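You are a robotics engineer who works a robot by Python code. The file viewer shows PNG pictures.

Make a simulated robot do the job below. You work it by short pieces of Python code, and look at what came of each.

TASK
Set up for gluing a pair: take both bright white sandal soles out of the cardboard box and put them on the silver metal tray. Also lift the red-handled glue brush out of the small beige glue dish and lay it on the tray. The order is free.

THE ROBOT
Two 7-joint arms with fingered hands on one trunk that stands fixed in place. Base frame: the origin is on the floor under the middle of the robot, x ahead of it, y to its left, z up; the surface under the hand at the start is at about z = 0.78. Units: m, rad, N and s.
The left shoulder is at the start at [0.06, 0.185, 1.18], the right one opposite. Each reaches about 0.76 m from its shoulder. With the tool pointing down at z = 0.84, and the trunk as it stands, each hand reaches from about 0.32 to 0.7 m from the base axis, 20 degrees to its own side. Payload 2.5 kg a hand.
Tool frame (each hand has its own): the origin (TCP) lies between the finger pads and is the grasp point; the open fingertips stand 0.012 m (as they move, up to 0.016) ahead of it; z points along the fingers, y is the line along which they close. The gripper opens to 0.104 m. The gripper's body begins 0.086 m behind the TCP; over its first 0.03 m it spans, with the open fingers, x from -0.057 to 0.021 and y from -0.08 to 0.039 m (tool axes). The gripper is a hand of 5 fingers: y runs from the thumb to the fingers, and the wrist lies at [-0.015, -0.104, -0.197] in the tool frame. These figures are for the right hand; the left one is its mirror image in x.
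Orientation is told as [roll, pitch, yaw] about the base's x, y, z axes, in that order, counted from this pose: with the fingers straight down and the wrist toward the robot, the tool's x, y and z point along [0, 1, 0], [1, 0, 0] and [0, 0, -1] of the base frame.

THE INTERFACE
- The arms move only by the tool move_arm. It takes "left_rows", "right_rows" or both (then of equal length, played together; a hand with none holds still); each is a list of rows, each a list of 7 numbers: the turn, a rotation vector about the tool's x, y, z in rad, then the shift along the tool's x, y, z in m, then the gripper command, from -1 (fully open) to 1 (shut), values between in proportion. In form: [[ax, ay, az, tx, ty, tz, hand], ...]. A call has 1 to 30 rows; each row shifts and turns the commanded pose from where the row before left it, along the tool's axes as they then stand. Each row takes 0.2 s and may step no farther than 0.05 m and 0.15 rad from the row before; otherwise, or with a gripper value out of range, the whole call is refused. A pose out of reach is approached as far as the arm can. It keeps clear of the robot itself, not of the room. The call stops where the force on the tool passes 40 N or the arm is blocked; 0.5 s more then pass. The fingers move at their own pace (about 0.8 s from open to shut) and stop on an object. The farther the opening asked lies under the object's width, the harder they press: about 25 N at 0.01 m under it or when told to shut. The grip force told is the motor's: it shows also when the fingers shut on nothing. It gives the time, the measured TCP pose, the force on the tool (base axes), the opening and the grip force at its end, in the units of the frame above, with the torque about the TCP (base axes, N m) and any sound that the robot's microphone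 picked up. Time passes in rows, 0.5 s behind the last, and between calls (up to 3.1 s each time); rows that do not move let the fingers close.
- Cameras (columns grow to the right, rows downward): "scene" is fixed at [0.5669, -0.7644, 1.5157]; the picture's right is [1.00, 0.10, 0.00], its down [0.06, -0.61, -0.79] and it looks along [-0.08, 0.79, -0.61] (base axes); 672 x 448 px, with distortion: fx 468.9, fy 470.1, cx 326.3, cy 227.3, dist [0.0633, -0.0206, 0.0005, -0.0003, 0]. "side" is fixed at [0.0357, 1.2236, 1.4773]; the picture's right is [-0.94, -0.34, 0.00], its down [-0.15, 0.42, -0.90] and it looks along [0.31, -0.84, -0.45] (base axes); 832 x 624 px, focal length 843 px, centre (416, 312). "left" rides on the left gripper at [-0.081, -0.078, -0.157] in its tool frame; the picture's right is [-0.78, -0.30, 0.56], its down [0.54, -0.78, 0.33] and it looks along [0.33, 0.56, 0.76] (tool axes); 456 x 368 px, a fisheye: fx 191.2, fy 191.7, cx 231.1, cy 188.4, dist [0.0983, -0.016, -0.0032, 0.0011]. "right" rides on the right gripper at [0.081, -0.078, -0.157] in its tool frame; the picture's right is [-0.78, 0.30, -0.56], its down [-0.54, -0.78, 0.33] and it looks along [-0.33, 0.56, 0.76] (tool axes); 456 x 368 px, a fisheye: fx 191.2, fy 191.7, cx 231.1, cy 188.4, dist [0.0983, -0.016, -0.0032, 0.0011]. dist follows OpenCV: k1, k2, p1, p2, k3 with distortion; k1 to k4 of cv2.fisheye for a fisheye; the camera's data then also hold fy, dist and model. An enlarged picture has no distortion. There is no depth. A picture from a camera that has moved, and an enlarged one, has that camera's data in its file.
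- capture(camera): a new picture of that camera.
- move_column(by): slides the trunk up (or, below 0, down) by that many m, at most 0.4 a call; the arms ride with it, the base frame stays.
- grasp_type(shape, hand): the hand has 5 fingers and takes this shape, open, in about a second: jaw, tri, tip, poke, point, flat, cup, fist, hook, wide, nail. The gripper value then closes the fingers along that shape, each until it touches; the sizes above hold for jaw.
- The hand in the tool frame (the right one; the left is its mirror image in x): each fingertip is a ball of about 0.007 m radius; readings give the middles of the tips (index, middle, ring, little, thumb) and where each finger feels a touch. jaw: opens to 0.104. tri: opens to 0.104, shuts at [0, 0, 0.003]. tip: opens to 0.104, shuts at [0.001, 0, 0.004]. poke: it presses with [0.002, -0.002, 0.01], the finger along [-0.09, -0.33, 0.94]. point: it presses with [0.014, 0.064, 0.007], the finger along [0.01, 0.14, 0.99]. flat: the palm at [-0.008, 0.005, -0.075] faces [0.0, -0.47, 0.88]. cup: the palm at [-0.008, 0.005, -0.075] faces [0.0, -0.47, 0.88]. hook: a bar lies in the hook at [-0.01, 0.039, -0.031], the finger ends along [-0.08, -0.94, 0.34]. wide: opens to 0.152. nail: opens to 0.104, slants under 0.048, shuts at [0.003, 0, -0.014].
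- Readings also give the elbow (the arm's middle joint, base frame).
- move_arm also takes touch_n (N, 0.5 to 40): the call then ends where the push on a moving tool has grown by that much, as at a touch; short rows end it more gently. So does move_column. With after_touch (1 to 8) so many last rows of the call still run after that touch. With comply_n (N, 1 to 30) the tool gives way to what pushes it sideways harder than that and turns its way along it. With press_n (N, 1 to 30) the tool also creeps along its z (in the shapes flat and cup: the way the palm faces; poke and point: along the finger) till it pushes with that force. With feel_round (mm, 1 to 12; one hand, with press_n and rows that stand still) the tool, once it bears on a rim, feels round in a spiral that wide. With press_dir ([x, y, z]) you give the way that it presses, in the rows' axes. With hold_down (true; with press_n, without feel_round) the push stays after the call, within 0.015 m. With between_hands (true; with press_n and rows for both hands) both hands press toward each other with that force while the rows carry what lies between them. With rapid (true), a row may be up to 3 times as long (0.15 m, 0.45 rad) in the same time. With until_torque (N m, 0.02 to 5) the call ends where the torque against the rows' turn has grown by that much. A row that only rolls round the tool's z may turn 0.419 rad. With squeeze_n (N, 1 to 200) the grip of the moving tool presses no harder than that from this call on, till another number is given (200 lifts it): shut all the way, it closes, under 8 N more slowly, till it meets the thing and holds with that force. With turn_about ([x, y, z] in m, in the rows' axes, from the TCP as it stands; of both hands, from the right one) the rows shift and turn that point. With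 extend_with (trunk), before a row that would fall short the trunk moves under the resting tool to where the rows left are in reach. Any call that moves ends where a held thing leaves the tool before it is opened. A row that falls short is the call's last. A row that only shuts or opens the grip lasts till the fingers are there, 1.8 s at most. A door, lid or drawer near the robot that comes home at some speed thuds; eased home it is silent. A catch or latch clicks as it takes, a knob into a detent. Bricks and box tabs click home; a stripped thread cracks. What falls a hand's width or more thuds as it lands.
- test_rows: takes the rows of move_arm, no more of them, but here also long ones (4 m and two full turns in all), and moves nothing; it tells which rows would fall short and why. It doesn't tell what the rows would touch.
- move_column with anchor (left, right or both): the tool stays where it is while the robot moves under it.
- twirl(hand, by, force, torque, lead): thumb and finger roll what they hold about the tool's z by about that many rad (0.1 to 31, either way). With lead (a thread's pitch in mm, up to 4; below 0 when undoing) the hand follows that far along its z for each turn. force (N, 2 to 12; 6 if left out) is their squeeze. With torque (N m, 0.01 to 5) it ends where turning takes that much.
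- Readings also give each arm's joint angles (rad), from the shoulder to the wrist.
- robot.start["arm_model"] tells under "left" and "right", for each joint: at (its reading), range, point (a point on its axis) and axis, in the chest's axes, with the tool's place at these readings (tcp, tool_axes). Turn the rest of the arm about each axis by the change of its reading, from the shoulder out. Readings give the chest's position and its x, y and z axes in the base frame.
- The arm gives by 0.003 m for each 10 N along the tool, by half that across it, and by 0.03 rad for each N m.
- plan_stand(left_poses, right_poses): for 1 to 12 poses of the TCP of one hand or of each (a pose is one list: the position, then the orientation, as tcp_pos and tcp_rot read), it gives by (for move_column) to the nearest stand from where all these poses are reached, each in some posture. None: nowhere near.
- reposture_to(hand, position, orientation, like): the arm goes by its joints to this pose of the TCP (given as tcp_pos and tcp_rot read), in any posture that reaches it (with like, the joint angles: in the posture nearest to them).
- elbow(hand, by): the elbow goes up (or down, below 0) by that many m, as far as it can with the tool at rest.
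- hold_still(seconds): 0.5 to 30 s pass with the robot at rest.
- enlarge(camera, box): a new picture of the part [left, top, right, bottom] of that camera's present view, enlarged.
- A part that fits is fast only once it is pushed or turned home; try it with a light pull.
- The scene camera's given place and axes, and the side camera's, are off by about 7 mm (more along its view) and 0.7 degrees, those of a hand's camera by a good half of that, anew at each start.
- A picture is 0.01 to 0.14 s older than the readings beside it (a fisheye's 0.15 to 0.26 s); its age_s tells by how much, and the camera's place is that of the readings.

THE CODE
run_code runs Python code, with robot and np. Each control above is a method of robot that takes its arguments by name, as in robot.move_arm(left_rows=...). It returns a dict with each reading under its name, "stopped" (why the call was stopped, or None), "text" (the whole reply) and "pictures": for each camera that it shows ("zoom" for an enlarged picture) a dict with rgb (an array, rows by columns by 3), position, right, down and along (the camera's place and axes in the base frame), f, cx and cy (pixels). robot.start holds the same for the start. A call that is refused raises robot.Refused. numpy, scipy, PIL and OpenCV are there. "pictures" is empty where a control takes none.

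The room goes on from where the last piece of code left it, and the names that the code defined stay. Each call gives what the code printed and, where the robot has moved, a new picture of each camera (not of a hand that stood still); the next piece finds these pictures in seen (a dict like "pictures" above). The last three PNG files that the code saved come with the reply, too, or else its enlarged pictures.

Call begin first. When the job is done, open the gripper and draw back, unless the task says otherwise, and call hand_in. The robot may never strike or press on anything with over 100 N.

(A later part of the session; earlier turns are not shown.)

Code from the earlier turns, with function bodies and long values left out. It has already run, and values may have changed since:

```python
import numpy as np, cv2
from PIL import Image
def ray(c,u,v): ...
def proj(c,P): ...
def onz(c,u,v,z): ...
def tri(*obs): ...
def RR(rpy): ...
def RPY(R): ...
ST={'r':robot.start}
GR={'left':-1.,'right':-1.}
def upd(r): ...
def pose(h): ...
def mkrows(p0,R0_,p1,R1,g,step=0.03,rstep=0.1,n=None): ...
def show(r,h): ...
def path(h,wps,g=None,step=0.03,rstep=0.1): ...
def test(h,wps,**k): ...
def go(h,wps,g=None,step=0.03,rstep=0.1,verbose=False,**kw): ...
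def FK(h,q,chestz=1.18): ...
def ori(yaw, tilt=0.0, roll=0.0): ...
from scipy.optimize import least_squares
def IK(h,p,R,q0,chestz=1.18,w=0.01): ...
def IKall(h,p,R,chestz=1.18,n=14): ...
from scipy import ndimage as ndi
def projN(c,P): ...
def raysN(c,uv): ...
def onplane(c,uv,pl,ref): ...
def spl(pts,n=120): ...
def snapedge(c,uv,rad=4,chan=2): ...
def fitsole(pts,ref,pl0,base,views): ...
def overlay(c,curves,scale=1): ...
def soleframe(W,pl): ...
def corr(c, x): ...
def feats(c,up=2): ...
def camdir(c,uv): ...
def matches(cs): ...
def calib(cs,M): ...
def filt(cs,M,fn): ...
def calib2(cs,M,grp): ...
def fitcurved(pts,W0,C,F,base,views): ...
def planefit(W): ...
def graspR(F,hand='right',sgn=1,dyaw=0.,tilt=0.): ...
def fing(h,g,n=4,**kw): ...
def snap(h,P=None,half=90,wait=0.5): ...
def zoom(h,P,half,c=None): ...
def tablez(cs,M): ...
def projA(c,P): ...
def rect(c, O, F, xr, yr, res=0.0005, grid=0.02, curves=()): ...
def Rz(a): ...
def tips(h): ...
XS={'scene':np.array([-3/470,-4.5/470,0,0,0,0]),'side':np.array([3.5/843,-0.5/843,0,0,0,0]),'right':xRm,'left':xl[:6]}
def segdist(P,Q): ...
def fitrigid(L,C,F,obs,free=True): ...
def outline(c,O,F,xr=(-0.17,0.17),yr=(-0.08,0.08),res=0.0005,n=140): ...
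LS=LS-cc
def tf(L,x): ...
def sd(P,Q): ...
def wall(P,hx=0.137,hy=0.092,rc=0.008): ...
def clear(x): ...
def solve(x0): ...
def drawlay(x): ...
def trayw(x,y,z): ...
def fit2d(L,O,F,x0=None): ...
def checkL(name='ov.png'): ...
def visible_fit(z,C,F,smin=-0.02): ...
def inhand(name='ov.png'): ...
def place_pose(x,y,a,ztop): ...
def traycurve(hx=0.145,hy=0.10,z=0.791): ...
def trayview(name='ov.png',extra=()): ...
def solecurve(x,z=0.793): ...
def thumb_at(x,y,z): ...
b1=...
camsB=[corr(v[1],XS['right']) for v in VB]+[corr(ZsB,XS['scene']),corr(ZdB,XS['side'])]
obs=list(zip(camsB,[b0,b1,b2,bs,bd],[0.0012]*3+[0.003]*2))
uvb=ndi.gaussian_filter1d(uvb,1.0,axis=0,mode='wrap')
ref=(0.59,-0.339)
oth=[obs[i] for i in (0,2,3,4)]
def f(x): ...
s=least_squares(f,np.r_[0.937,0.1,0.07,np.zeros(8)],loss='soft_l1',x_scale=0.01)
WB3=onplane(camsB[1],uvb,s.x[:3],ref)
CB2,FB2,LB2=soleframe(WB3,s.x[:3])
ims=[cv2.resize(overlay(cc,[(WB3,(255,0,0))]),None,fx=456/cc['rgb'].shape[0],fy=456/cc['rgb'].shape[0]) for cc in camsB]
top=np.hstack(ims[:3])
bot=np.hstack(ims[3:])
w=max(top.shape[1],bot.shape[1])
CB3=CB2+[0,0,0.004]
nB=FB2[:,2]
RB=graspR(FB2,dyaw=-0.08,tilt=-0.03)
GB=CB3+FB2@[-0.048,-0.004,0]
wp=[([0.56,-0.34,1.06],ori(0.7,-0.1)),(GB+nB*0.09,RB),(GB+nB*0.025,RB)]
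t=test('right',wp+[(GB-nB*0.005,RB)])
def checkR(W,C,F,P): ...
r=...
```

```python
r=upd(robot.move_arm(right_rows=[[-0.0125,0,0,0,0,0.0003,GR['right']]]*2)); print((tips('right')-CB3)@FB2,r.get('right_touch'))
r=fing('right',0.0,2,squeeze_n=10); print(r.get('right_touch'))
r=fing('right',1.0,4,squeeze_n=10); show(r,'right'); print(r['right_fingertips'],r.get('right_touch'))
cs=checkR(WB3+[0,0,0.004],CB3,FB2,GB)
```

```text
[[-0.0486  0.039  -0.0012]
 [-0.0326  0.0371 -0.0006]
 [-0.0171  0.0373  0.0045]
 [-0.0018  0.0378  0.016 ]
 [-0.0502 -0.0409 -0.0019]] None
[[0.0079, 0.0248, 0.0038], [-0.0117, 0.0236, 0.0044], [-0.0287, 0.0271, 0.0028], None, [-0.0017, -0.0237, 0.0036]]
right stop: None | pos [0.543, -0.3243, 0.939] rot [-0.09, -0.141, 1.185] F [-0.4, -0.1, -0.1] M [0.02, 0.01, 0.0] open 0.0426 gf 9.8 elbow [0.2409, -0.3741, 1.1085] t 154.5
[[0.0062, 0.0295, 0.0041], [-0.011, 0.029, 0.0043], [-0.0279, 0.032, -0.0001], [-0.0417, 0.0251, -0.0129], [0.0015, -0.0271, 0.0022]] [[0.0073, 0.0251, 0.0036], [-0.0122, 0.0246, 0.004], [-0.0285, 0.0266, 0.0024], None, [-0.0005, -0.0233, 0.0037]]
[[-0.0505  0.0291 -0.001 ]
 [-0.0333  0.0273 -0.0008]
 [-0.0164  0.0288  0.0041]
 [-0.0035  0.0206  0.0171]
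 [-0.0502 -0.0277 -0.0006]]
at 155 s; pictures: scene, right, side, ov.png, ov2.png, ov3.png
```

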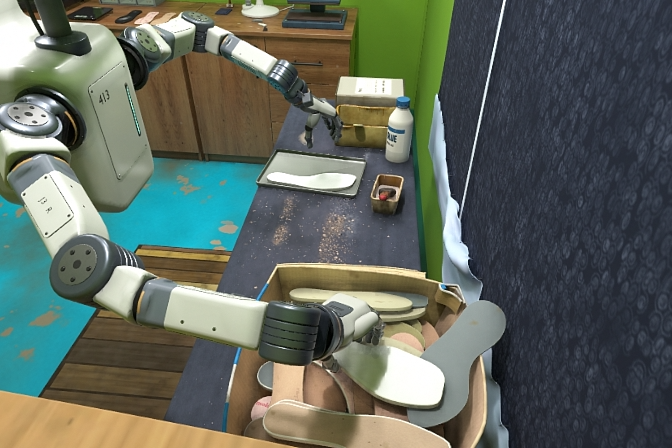

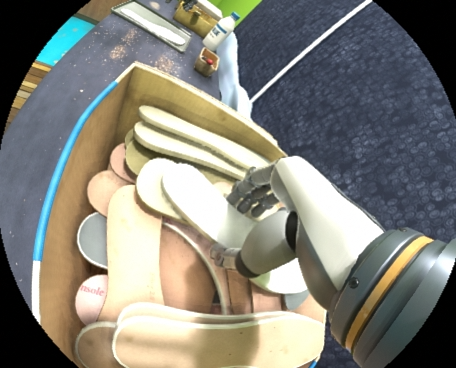

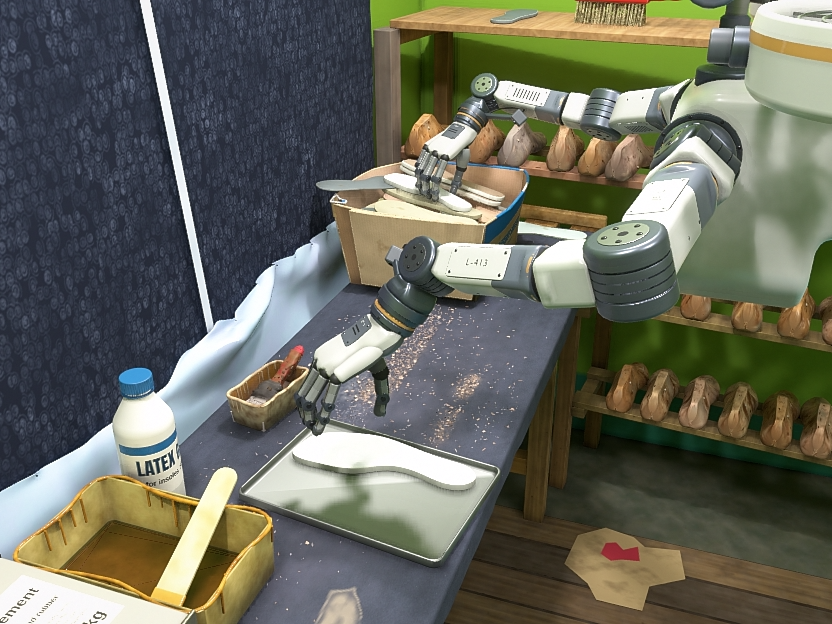

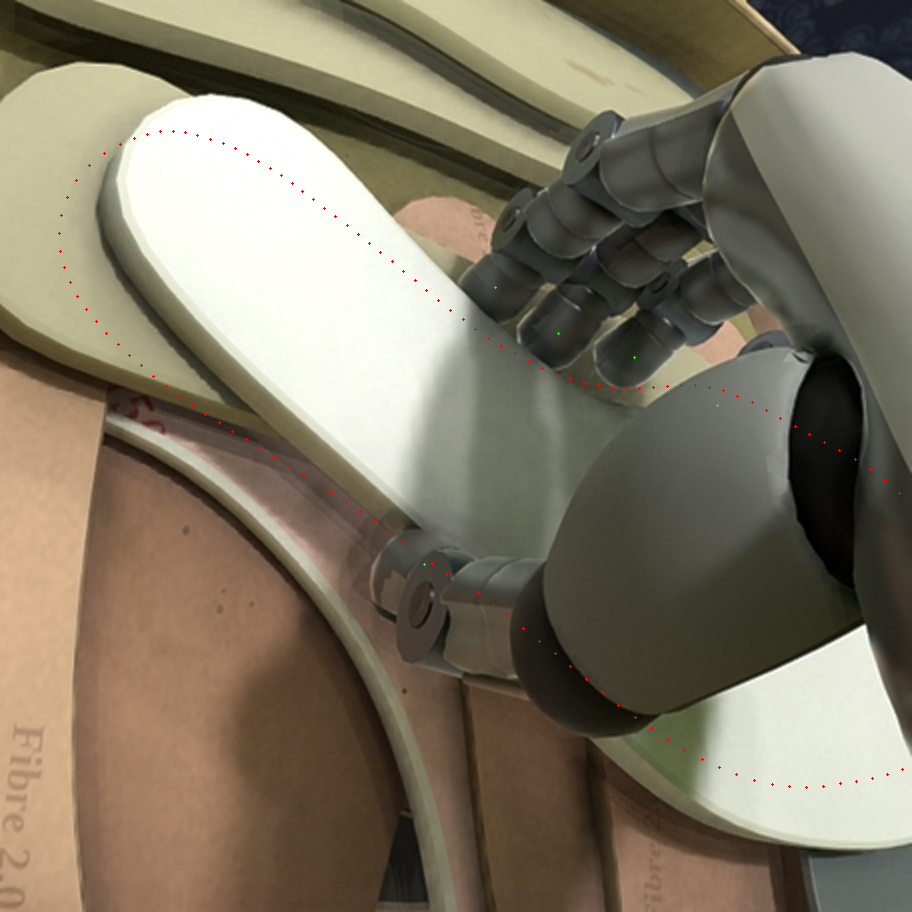

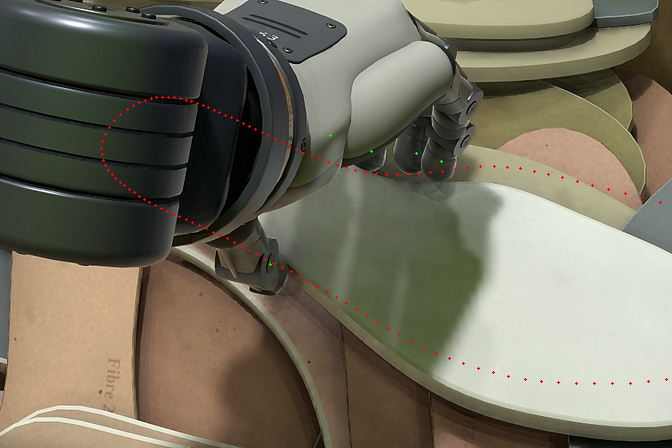

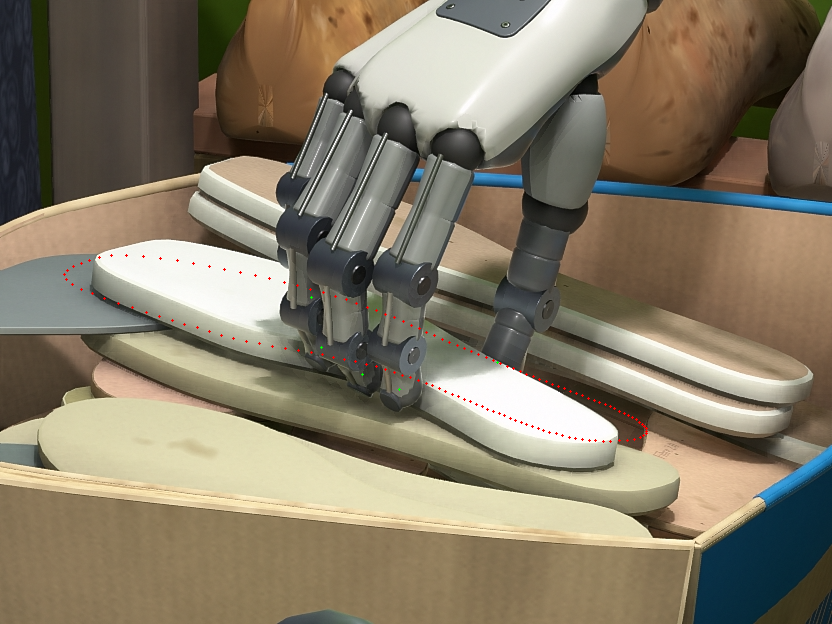

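```python
p,R=pose('right')
r=go('right',[(p+[0,0,0.022],None)],step=0.003); print(r['right_fingertips'],r.get('right_touch'))
c,z=snap('right',GB,85,wait=1.0); print(ST['r'].get('right_mean force'))
zs=zoom('scene',GB+[0.08,0,0],120); zd=zoom('side',GB+[0.06,0,0.02],100)
```

```text
right stop: None | pos [0.5424, -0.3262, 0.9594] rot [-0.09, -0.14, 1.185] F [-0.5, 0.0, 0.2] M [0.0, 0.05, 0.03] open 0.0426 gf 9.9 elbow [0.2412, -0.3744, 1.1173] t 157.0
[[0.0062, 0.0295, 0.0041], [-0.011, 0.029, 0.0043], [-0.0279, 0.032, -0.0001], [-0.0417, 0.0251, -0.0129], [0.0015, -0.0271, 0.0022]] [[0.0079, 0.0242, 0.0036], [-0.0118, 0.0236, 0.0037], [-0.0278, 0.0277, 0.0034], None, [0.0001, -0.0231, 0.0033]]
[0.04, -0.04, -0.45]
at 158 s; pictures: scene, right, side, 295_zoom.png, 296_zoom.png, 297_zoom.png
```

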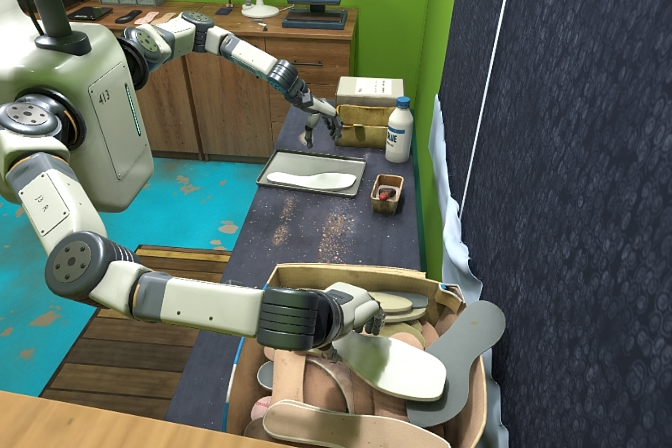

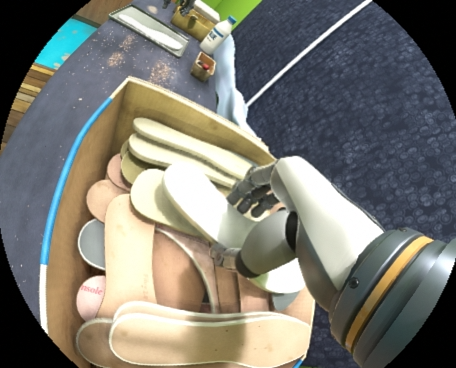

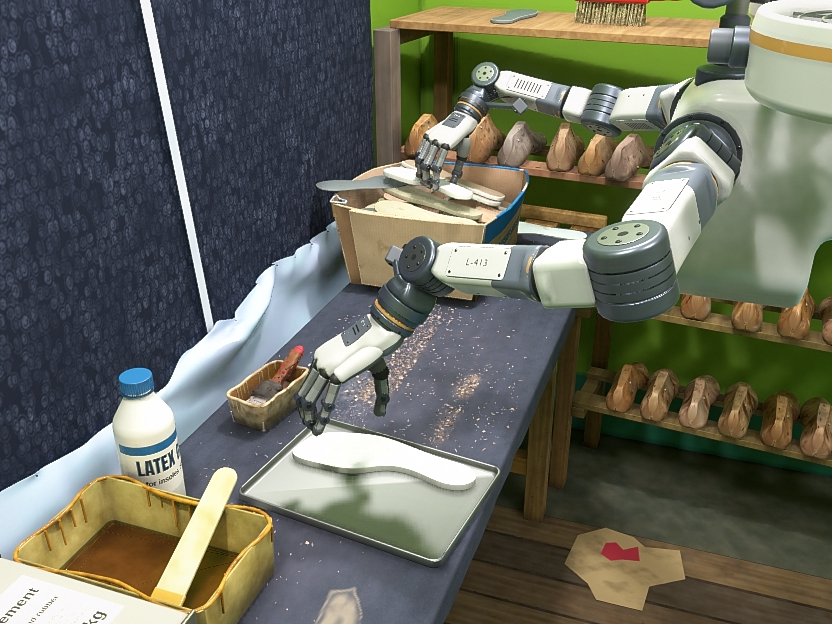

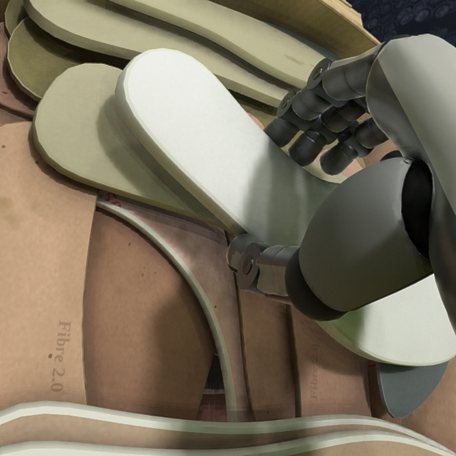

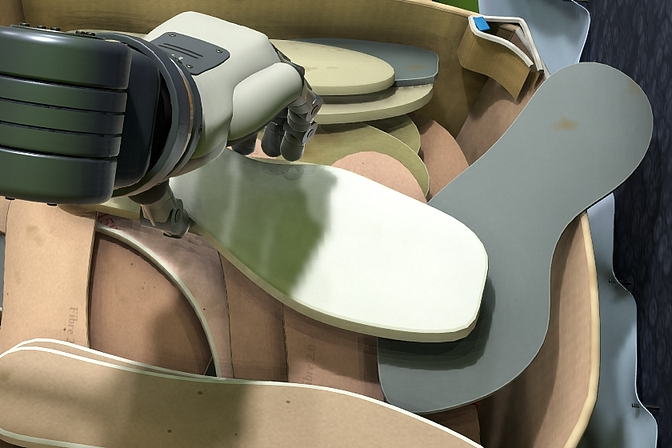

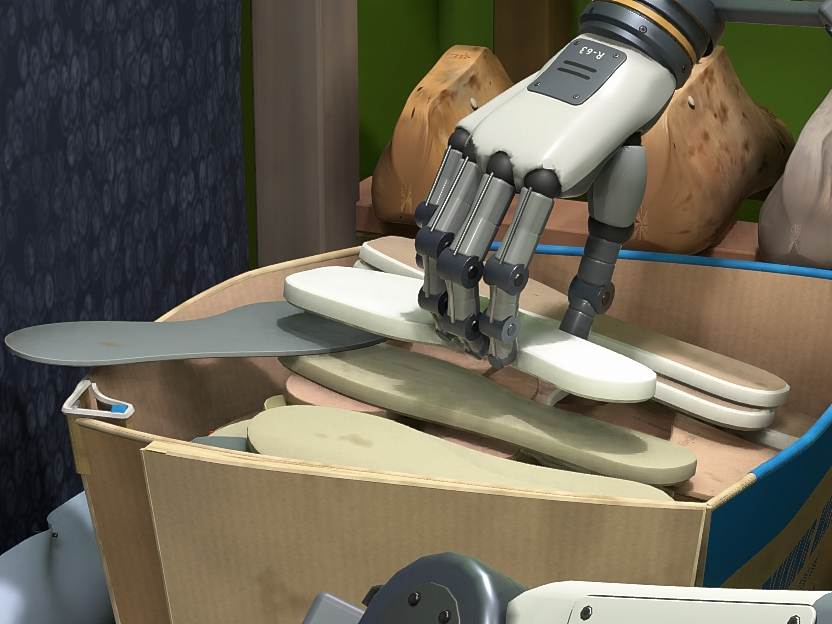

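```python
r=go('left',[([0.41,0.47,0.96],None)])
p,R=pose('right')
RH=ori(0.42,-0.03)
wp=[(p+[-0.02,0,0.075],None),([0.47,-0.10,1.035],ori(0.85,-0.05)),([0.42,0.09,1.02],RH),([0.42,0.09,0.84],RH),([0.42,0.09,0.79],RH)]
t=test('right',wp); print(t)
if 'every row' in t:
    r=go('right',wp[:1],step=0.012)
    r=go('right',wp[1:3],step=0.02,rstep=0.06); print(r.get('right_touch'))
    if not r['stopped']:
        r=go('right',[([0.42,0.09,0.825],RH)],step=0.02); print(r['right_fingertips'],r.get('right_touch'),r['right_joint angles'])
Pq=pose('right')[0]
c,z=snap('right',Pq,85)
zd=zoom('side',Pq+[0.0,-0.03,0.01],80)
```

```text
left stop: None | pos [0.4114, 0.4724, 0.9592] rot [0.002, -0.006, 0.597] F [-0.4, 0.2, -0.6] M [0.0, -0.01, -0.04] open 0.0664 gf 0.0 elbow [0.0593, 0.4554, 1.1968] t 159.2
every row is in reach
right fingertips at the last pose, as now bent (base frame): [[0.447, 0.108, 0.785], [0.453, 0.092, 0.785], [0.462, 0.078, 0.79], [0.461, 0.063, 0.802], [0.396, 0.079, 0.786]]
right stop: None | pos [0.5212, -0.3258, 1.0353] rot [-0.09, -0.14, 1.185] F [-0.4, -0.6, 0.2] M [0.04, 0.04, -0.02] open 0.0432 gf 10.0 elbow [0.2243, -0.3964, 1.1406] t 161.0
right stop: None | pos [0.422, 0.0899, 1.0189] rot [-0.036, -0.003, 0.42] F [-0.6, -0.5, 0.0] M [0.03, 0.03, 0.02] open 0.0432 gf 9.6 elbow [0.3272, -0.2046, 1.1305] t 165.9
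[[0.0068, 0.0251, 0.0036], [-0.0121, 0.024, 0.004], [-0.0277, 0.0263, 0.0035], None, [-0.0007, -0.0226, 0.0031]]
right stop: None | pos [0.42, 0.0931, 0.8246] rot [-0.026, 0.0, 0.42] F [0.3, 0.0, -0.6] M [0.02, 0.02, 0.0] open 0.0432 gf 10.3 elbow [0.2914, -0.2172, 1.0389] t 168.2
[[0.0062, 0.0295, 0.0041], [-0.011, 0.029, 0.0043], [-0.0279, 0.032, -0.0001], [-0.0417, 0.0251, -0.0129], [0.0012, -0.0275, 0.0021]] [[0.0072, 0.0246, 0.0047], [-0.0127, 0.0244, 0.0044], [-0.0283, 0.0278, 0.0038], None, [-0.0013, -0.0221, 0.0025]] [1.014, 0.192, -1.545, 1.676, 0.422, -1.272, 1.154]
at 169 s; pictures: scene, right, left, side, 306_zoom.png, 307_zoom.png
```

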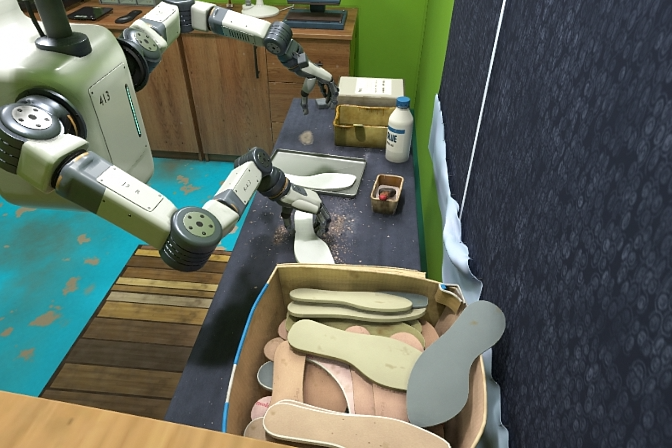

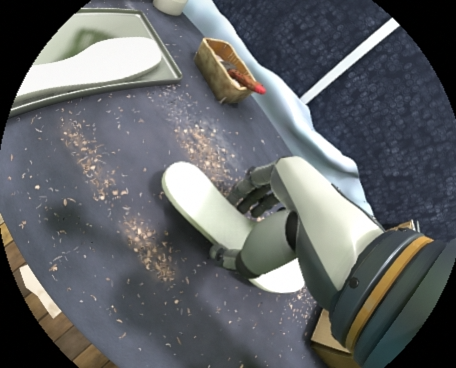

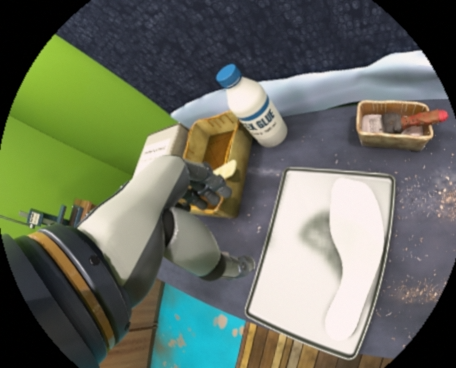

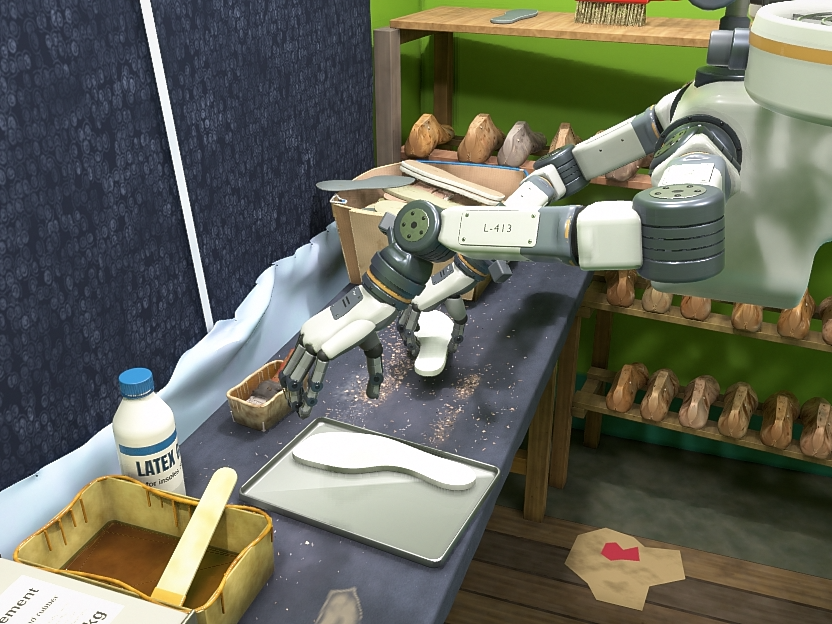

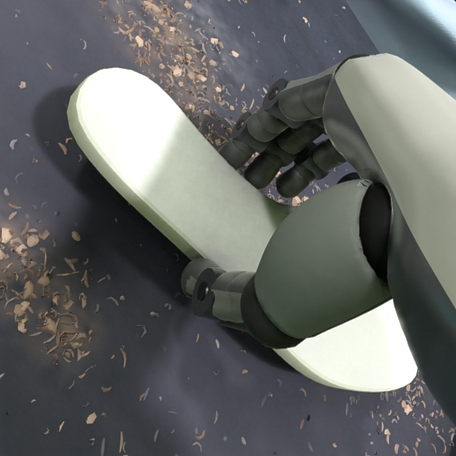

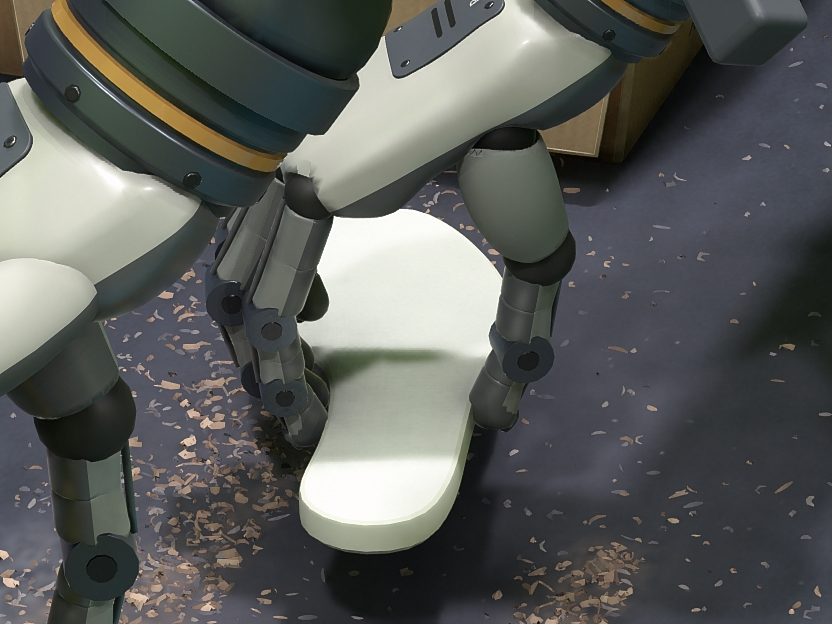

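```python
RH=ori(0.42,-0.01)
r=go('right',[([0.42,0.09,0.806],RH)],step=0.005,touch_n=2.5)
if not r['stopped']: r=go('right',[([0.42,0.09,0.787],RH)],step=0.0015,touch_n=2.3)
print(r['right_fingertips'],r.get('right_touch'))
zd=zoom('side',pose('right')[0]+[0.0,-0.03,0.01],70)
if pose('right')[0][2]<0.80:
    r=upd(robot.move_arm(right_rows=[[0,0,0,0,0,0,g] for g in (0.1,0.05,-0.05,-0.15,-0.3,-0.3)])); GR['right']=-0.3; show(r,'right'); print(r.get('right_touch'))
    p,R=pose('right')
    r=go('right',[(p+[0,0,0.03],None)],step=0.008)
    wp=[([0.42,0.06,0.95],None),([0.43,-0.02,1.08],ori(0.6,-0.05)),([0.46,-0.28,1.12],ori(1.0,-0.15))]
    t=test('right',wp); print(t)
    if 'every row' in t: r=go('right',wp,step=0.035)
```

```text
right stop: None | pos [0.4196, 0.0881, 0.8053] rot [-0.019, 0.001, 0.419] F [0.4, 0.3, -0.5] M [-0.01, 0.04, -0.02] open 0.0432 gf 10.5 elbow [0.2858, -0.2195, 1.0311] t 169.8
right stop: stopped in row 12 (right hand): the force on the tool changed by as much as was asked; the commanded pose now lies on the row's line, as far along as the tool got | pos [0.4204, 0.0886, 0.7912] rot [-0.007, 0.003, 0.411] F [0.3, 0.6, 1.3] M [0.01, -0.1, -0.01] open 0.0434 gf 10.2 elbow [0.2779, -0.2187, 1.0242] t 172.7
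[[0.0058, 0.0289, 0.0037], [-0.0111, 0.0278, 0.0022], [-0.0279, 0.032, -0.0001], [-0.0417, 0.0251, -0.0129], [0.0014, -0.029, 0.003]] [[0.0073, 0.0246, 0.0038], [-0.0123, 0.023, 0.0028], [-0.0286, 0.0274, 0.0011], None, [-0.0009, -0.0228, 0.003]]
right stop: None | pos [0.4202, 0.0882, 0.791] rot [-0.007, 0.005, 0.411] F [-0.8, 0.1, -0.1] M [0.03, -0.03, -0.03] open 0.0659 gf 0.1 elbow [0.2779, -0.2187, 1.0242] t 175.1
None
right stop: None | pos [0.4196, 0.0889, 0.8232] rot [-0.005, 0.005, 0.412] F [-0.1, -0.6, -0.4] M [0.01, 0.03, -0.02] open 0.0659 gf 0.1 elbow [0.2878, -0.2221, 1.033] t 176.3
every row is in reach
right fingertips at the last pose, as now bent (base frame): [[0.48, -0.243, 1.114], [0.494, -0.252, 1.117], [0.507, -0.261, 1.123], [0.519, -0.266, 1.138], [0.44, -0.316, 1.115]]
right stop: None | pos [0.461, -0.2805, 1.1176] rot [-0.148, -0.005, 1.001] F [0.8, 1.1, 0.3] M [0.02, -0.01, 0.03] open 0.0659 gf 0.0 elbow [0.186, -0.4213, 1.1661] t 180.2
at 180 s; pictures: scene, right, side, 311_zoom.png
```

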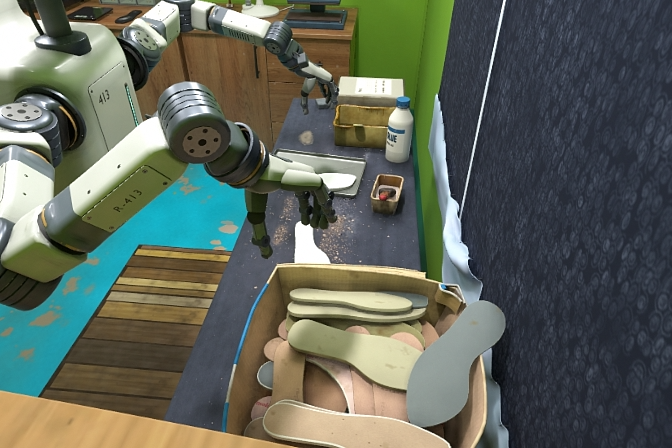

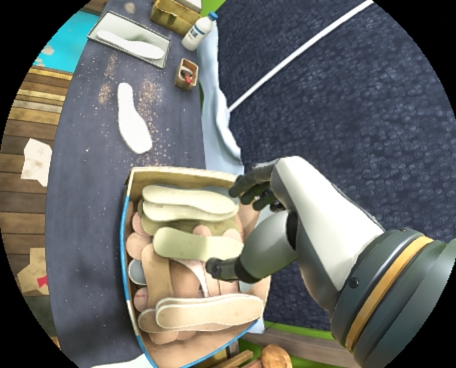

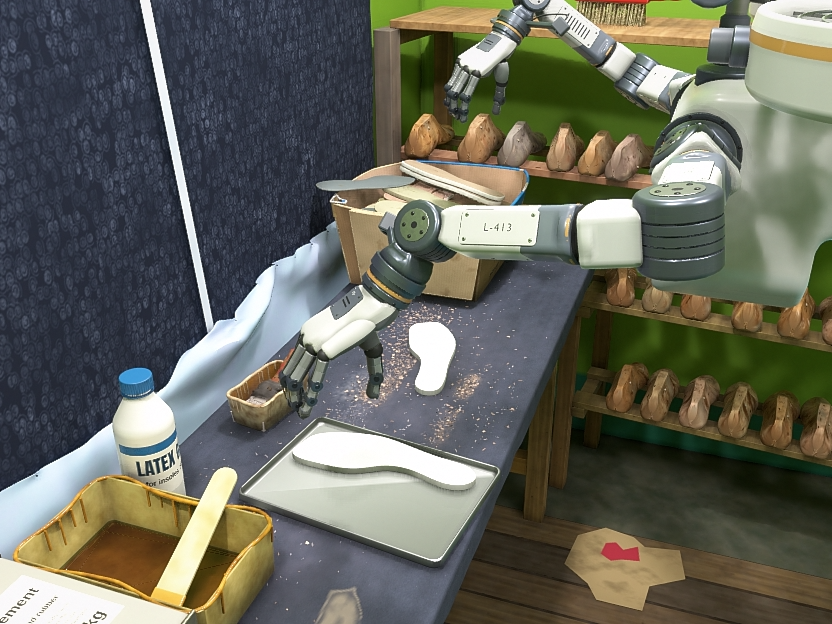

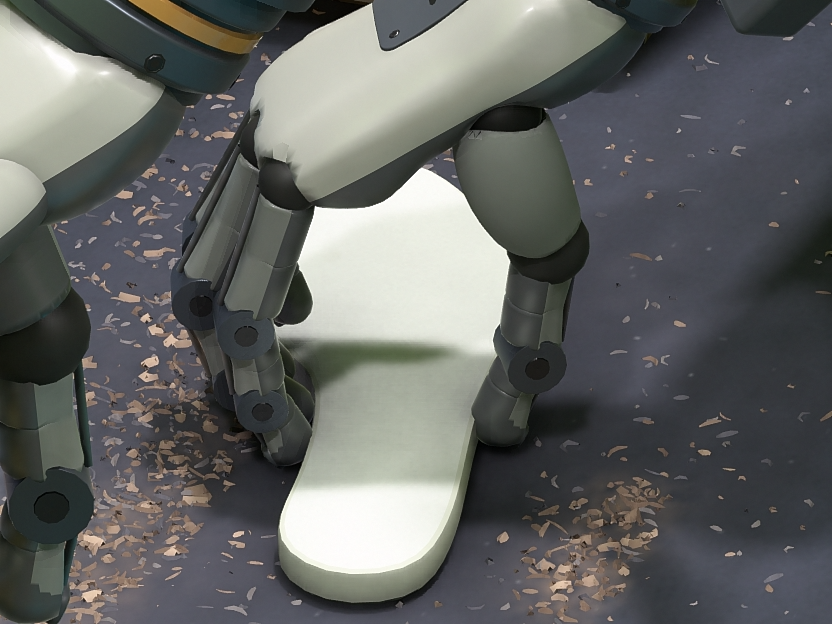

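```python
LS_A=LS.copy()
wp=[([0.44,0.25,0.96],ori(0.35)),([0.46,0.15,0.91],ori(0.25))]
t=test('left',wp+[([0.42,0.09,0.86],ori(0.2)),([0.42,0.09,0.79],ori(0.2))]); print(t)
if 'every row' in t:
    r=go('left',wp,step=0.03); print(r['left_joint angles'])
    SO=np.array([0.437,0.047,0.789]); SF=Rz(0.35-np.pi/2)
    c,z=snap('left',SO,120); z=corr(z,XS['left'])
    L=outline(z,SO,SF); M=cv2.moments((L*1000).astype(np.float32)); cc=np.array([M['m10'],M['m01']])/M['m00']/1000
    ang=0.5*np.arctan2(2*M['mu11'],M['mu20']-M['mu02']); C1=SO+SF[:,:2]@cc; SF=SF@Rz(ang); LS=tf(L-cc,np.array([0,0,-ang])); LS_B=LS.copy()
    print(C1,np.arctan2(SF[1,0],SF[0,0]),LS.min(0),LS.max(0))
    Image.fromarray(rect(z,C1,SF,(-0.16,0.14),(-0.07,0.07),res=0.00025,grid=0.01,curves=[(C1+LS@SF[:,:2].T,(255,0,0))])).save('ov.png')
```

```text
every row is in reach
left fingertips at the last pose, as now bent (base frame): [[0.46, 0.091, 0.786], [0.457, 0.108, 0.786], [0.454, 0.124, 0.79], [0.452, 0.14, 0.802], [0.379, 0.081, 0.787]]
left stop: None | pos [0.4607, 0.1488, 0.9091] rot [0.0, 0.002, 0.251] F [0.2, 0.4, 0.7] M [-0.02, -0.01, 0.01] open 0.0664 gf 0.0 elbow [0.2271, 0.3593, 1.0566] t 183.1
[0.895, 0.763, -1.058, 2.058, 0.522, -1.632, 1.283]
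[0.4398 0.0454 0.789 ] -1.2207931565935202 [-0.1299 -0.0416] [0.1061 0.0392]
at 184 s; pictures: scene, left, side, ov.png
```

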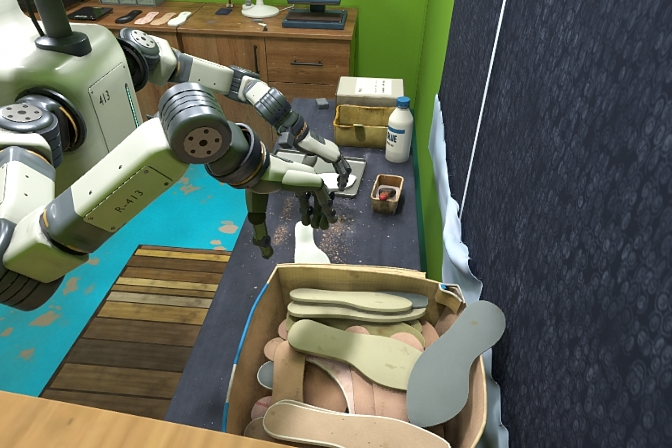

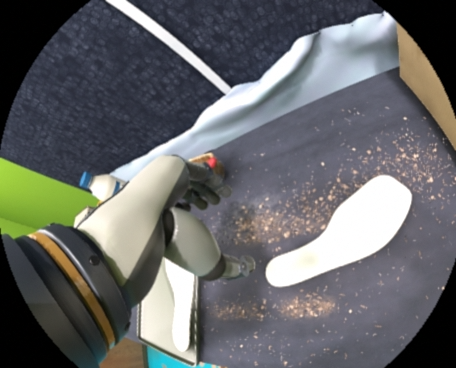

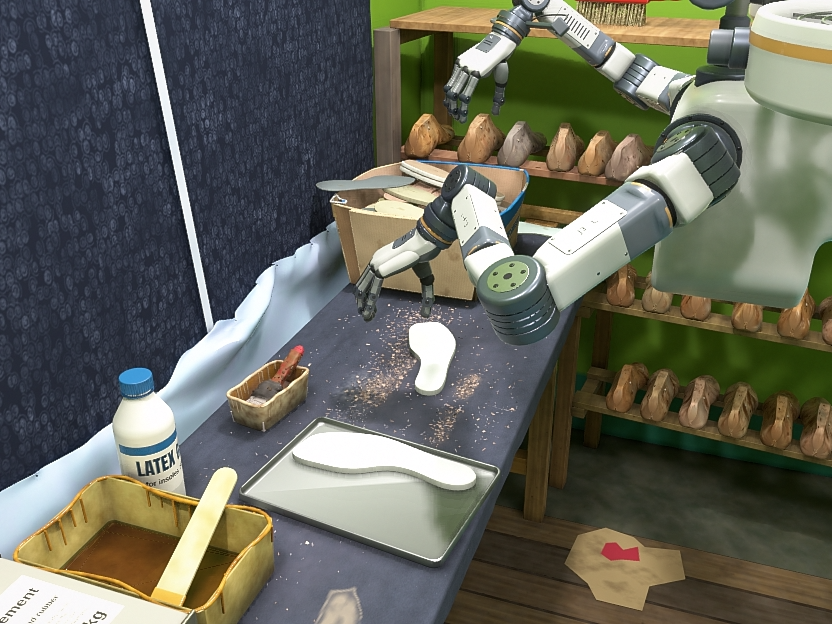

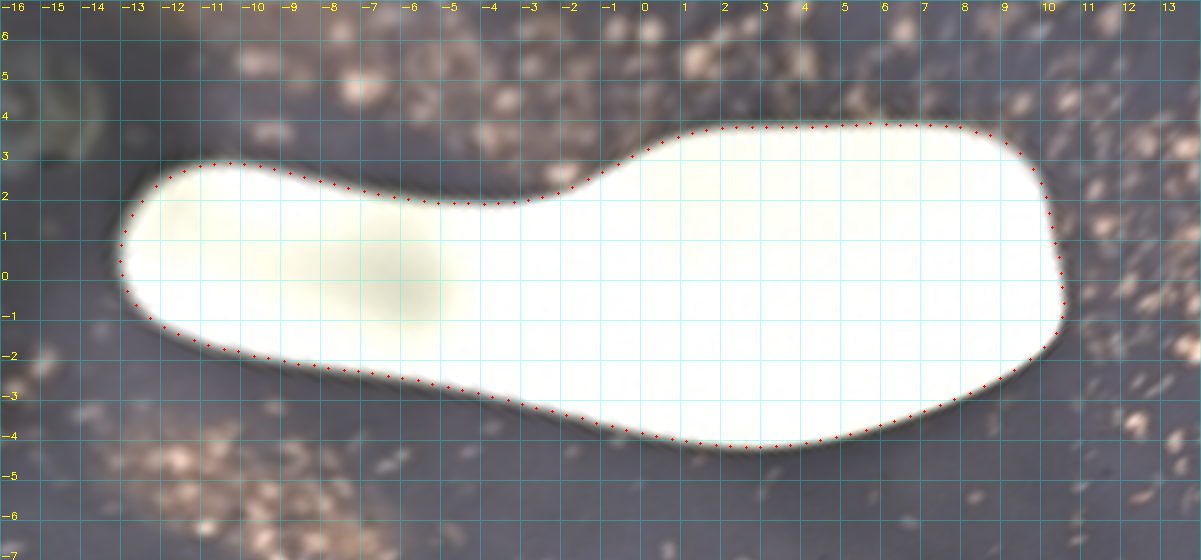

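```python
RL=graspR(SF,dyaw=-0.09); GL=C1+SF@[-0.04,-0.0045,0]; print(GL,RPY(RL))
r=go('left',[([GL[0],GL[1],0.865],RL)],step=0.02)
r=go('left',[([GL[0],GL[1],0.818],RL)],step=0.01)
z=checkL()
```

```text
[0.4219 0.0815 0.789 ] [0.   0.   0.26]
left stop: None | pos [0.4179, 0.0804, 0.8668] rot [0.0, 0.0, 0.26] F [0.1, -0.5, 0.3] M [0.02, 0.0, 0.02] open 0.0664 gf 0.1 elbow [0.2374, 0.3132, 1.0202] t 184.9
left stop: None | pos [0.4239, 0.0828, 0.8184] rot [-0.001, 0.002, 0.259] F [-0.5, 0.0, -0.2] M [-0.05, -0.02, 0.0] open 0.0664 gf 0.1 elbow [0.2248, 0.3133, 1.006] t 186.4
[[-0.0309  0.037   0.0251]
 [-0.0482  0.0391  0.0252]
 [-0.0638  0.0412  0.0296]
 [-0.0798  0.0425  0.0414]
 [-0.0447 -0.0427  0.0269]]
at 187 s; pictures: scene, left, side, ov.png
```

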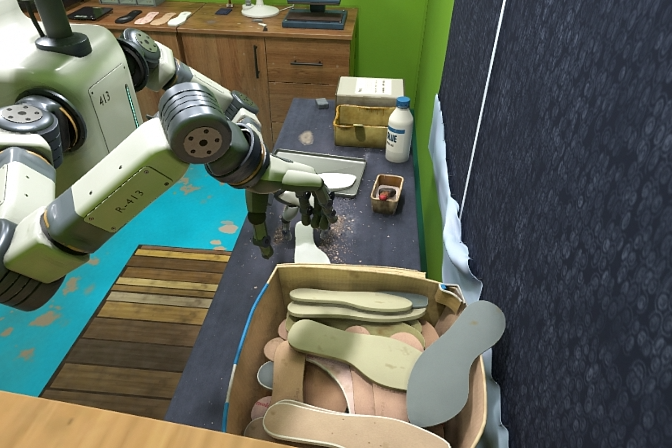

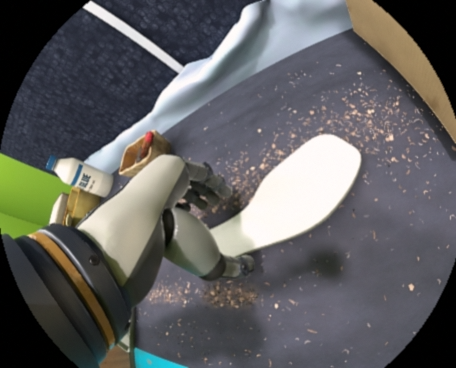

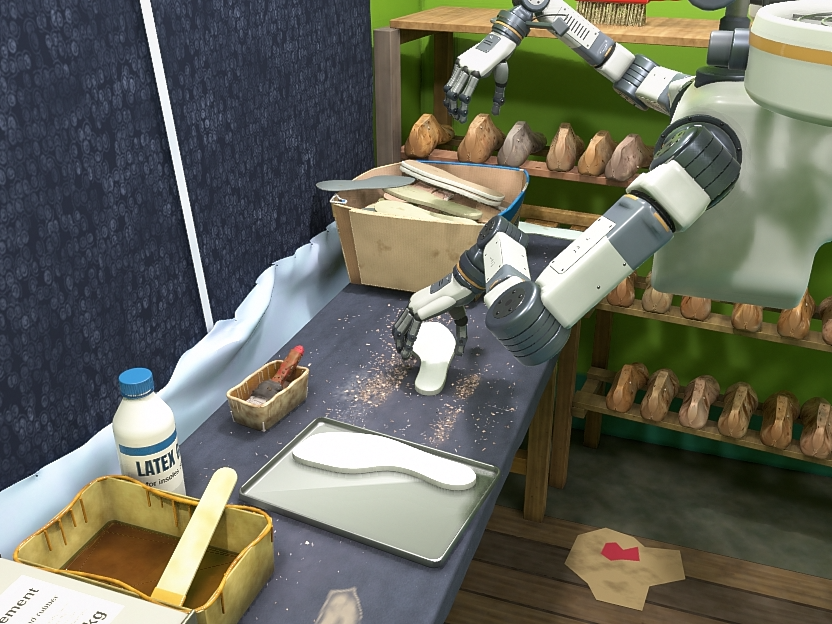

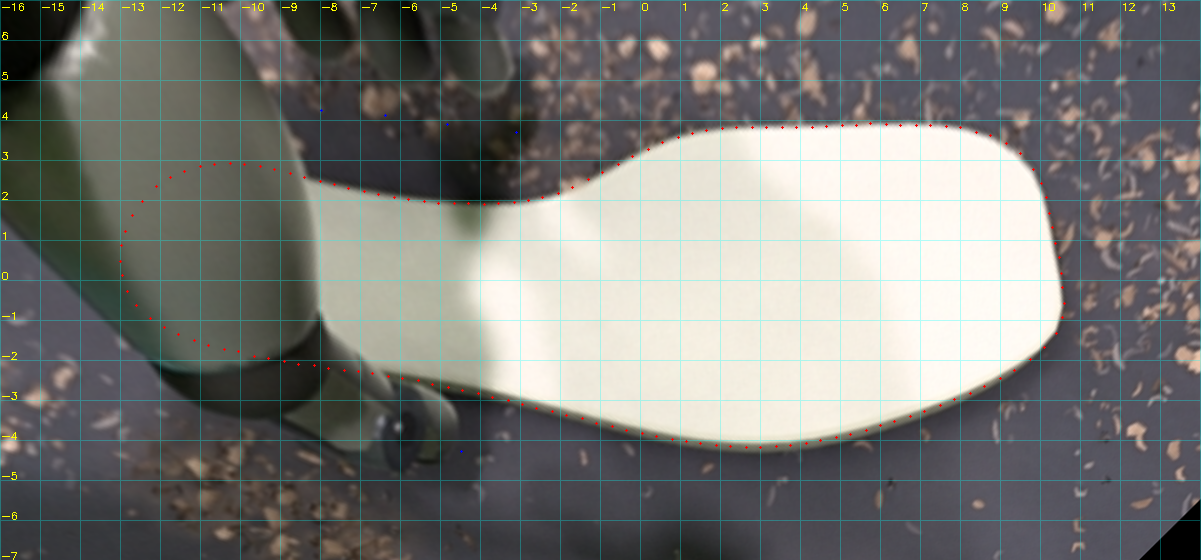

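```python
r=go('left',[([GL[0],GL[1],0.80],RL)],step=0.006,touch_n=2.5)
r=go('left',[([GL[0],GL[1],0.787],RL)],step=0.0015,touch_n=2.2); print(r.get('left_touch'))
r=upd(robot.move_arm(left_rows=[[0,0,0,0,0,-0.0006,-0.3]])); show(r,'left'); print(r.get('left_touch'))
r=fing('left',0.0,2,squeeze_n=10); print(r.get('left_touch'))
r=fing('left',1.0,4,squeeze_n=10); show(r,'left'); print(r['left_fingertips'],r.get('left_touch'))
z=checkL('ov2.png')
Cn,Fn=visible_fit(z,C1,SF)
p,R=pose('left'); relC=R.T@(Cn-p); relF=R.T@Fn; print(relC,relF)
if 0.038<r['left_opening']<0.05:
    r=go('left',[(p+[0,0,0.03],None)],step=0.004); print(r['left_fingertips'],r.get('left_touch'))
    r=go('left',[(p+[0,0,0.075],None)],step=0.01); print(r['left_fingertips'],r.get('left_touch'))
    c,z,C,F=inhand()
```

```text
left stop: None | pos [0.4218, 0.082, 0.7978] rot [0.0, 0.002, 0.26] F [0.0, 0.6, -0.2] M [0.0, 0.02, -0.01] open 0.0664 gf 0.2 elbow [0.2211, 0.3109, 1.0047] t 188.0
left stop: stopped in row 7 (left hand): the force on the tool changed by as much as was asked; the commanded pose now lies on the row's line, as far along as the tool got | pos [0.4228, 0.08, 0.7919] rot [-0.001, -0.004, 0.264] F [-0.3, -0.1, -0.5] M [-0.02, 0.0, 0.01] open 0.0667 gf 0.1 elbow [0.2209, 0.3085, 1.0048] t 190.0
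None
left stop: None | pos [0.4228, 0.0799, 0.792] rot [-0.001, -0.002, 0.264] F [-0.3, -0.5, 1.3] M [0.02, -0.06, 0.0] open 0.0667 gf 0.0 elbow [0.2209, 0.3085, 1.0048] t 190.2
None
[[-0.0094, 0.031, 0.0092], None, [0.0286, 0.0225, 0.001], None, [-0.002, -0.0288, 0.0065]]
left stop: None | pos [0.423, 0.0799, 0.7923] rot [-0.001, -0.004, 0.264] F [1.4, 0.4, 0.6] M [-0.03, -0.02, -0.01] open 0.0435 gf 10.2 elbow [0.2209, 0.3085, 1.0048] t 192.9
[[-0.0062, 0.0308, 0.0035], [0.0103, 0.0286, 0.0033], [0.028, 0.0287, 0.0003], [0.0426, 0.0267, -0.0116], [-0.0006, -0.03, 0.0034]] [[-0.008, 0.0274, 0.0056], [0.012, 0.0218, 0.0025], [0.0277, 0.0232, 0.0012], None, [-0.0007, -0.0253, 0.0033]]
[[-0.0293  0.0262 -0.0001]
 [-0.0459  0.0254  0.0001]
 [-0.0636  0.027   0.0031]
 [-0.0783  0.0262  0.015 ]
 [-0.0401 -0.0339 -0.0002]]
vis fit [-0.0015  0.0012 -0.0128] 0.2989094236229391
[-0.0361  0.0083  0.0034] [[-0.9973  0.0731 -0.001 ]
 [ 0.0731  0.9973  0.004 ]
 [ 0.0013  0.0039 -1.    ]]
left stop: None | pos [0.4217, 0.0817, 0.821] rot [-0.001, -0.002, 0.264] F [-0.7, -0.3, -0.3] M [0.0, 0.01, -0.04] open 0.0434 gf 10.2 elbow [0.2253, 0.3161, 1.0079] t 195.3
[[-0.0062, 0.0308, 0.0035], [0.0103, 0.0286, 0.0033], [0.028, 0.0287, 0.0003], [0.0426, 0.0267, -0.0116], [-0.0006, -0.03, 0.0034]] [[-0.0069, 0.026, 0.0042], [0.0118, 0.0223, 0.0031], [0.0283, 0.023, 0.0015], None, [-0.0009, -0.0247, 0.0029]]
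left stop: None | pos [0.4243, 0.0788, 0.8686] rot [-0.001, -0.002, 0.264] F [-1.2, 0.4, -0.5] M [-0.01, 0.02, 0.0] open 0.0434 gf 9.9 elbow [0.2372, 0.3111, 1.0214] t 196.7
[[-0.0062, 0.0308, 0.0035], [0.0103, 0.0286, 0.0033], [0.028, 0.0287, 0.0003], [0.0426, 0.0267, -0.0116], [-0.0006, -0.03, 0.0034]] [[-0.0065, 0.0267, 0.0044], [0.0124, 0.0226, 0.0028], [0.0281, 0.0225, 0.0003], None, [-0.0011, -0.0252, 0.0031]]
at 197 s; pictures: scene, left, side, ov2.png, ov.png
```

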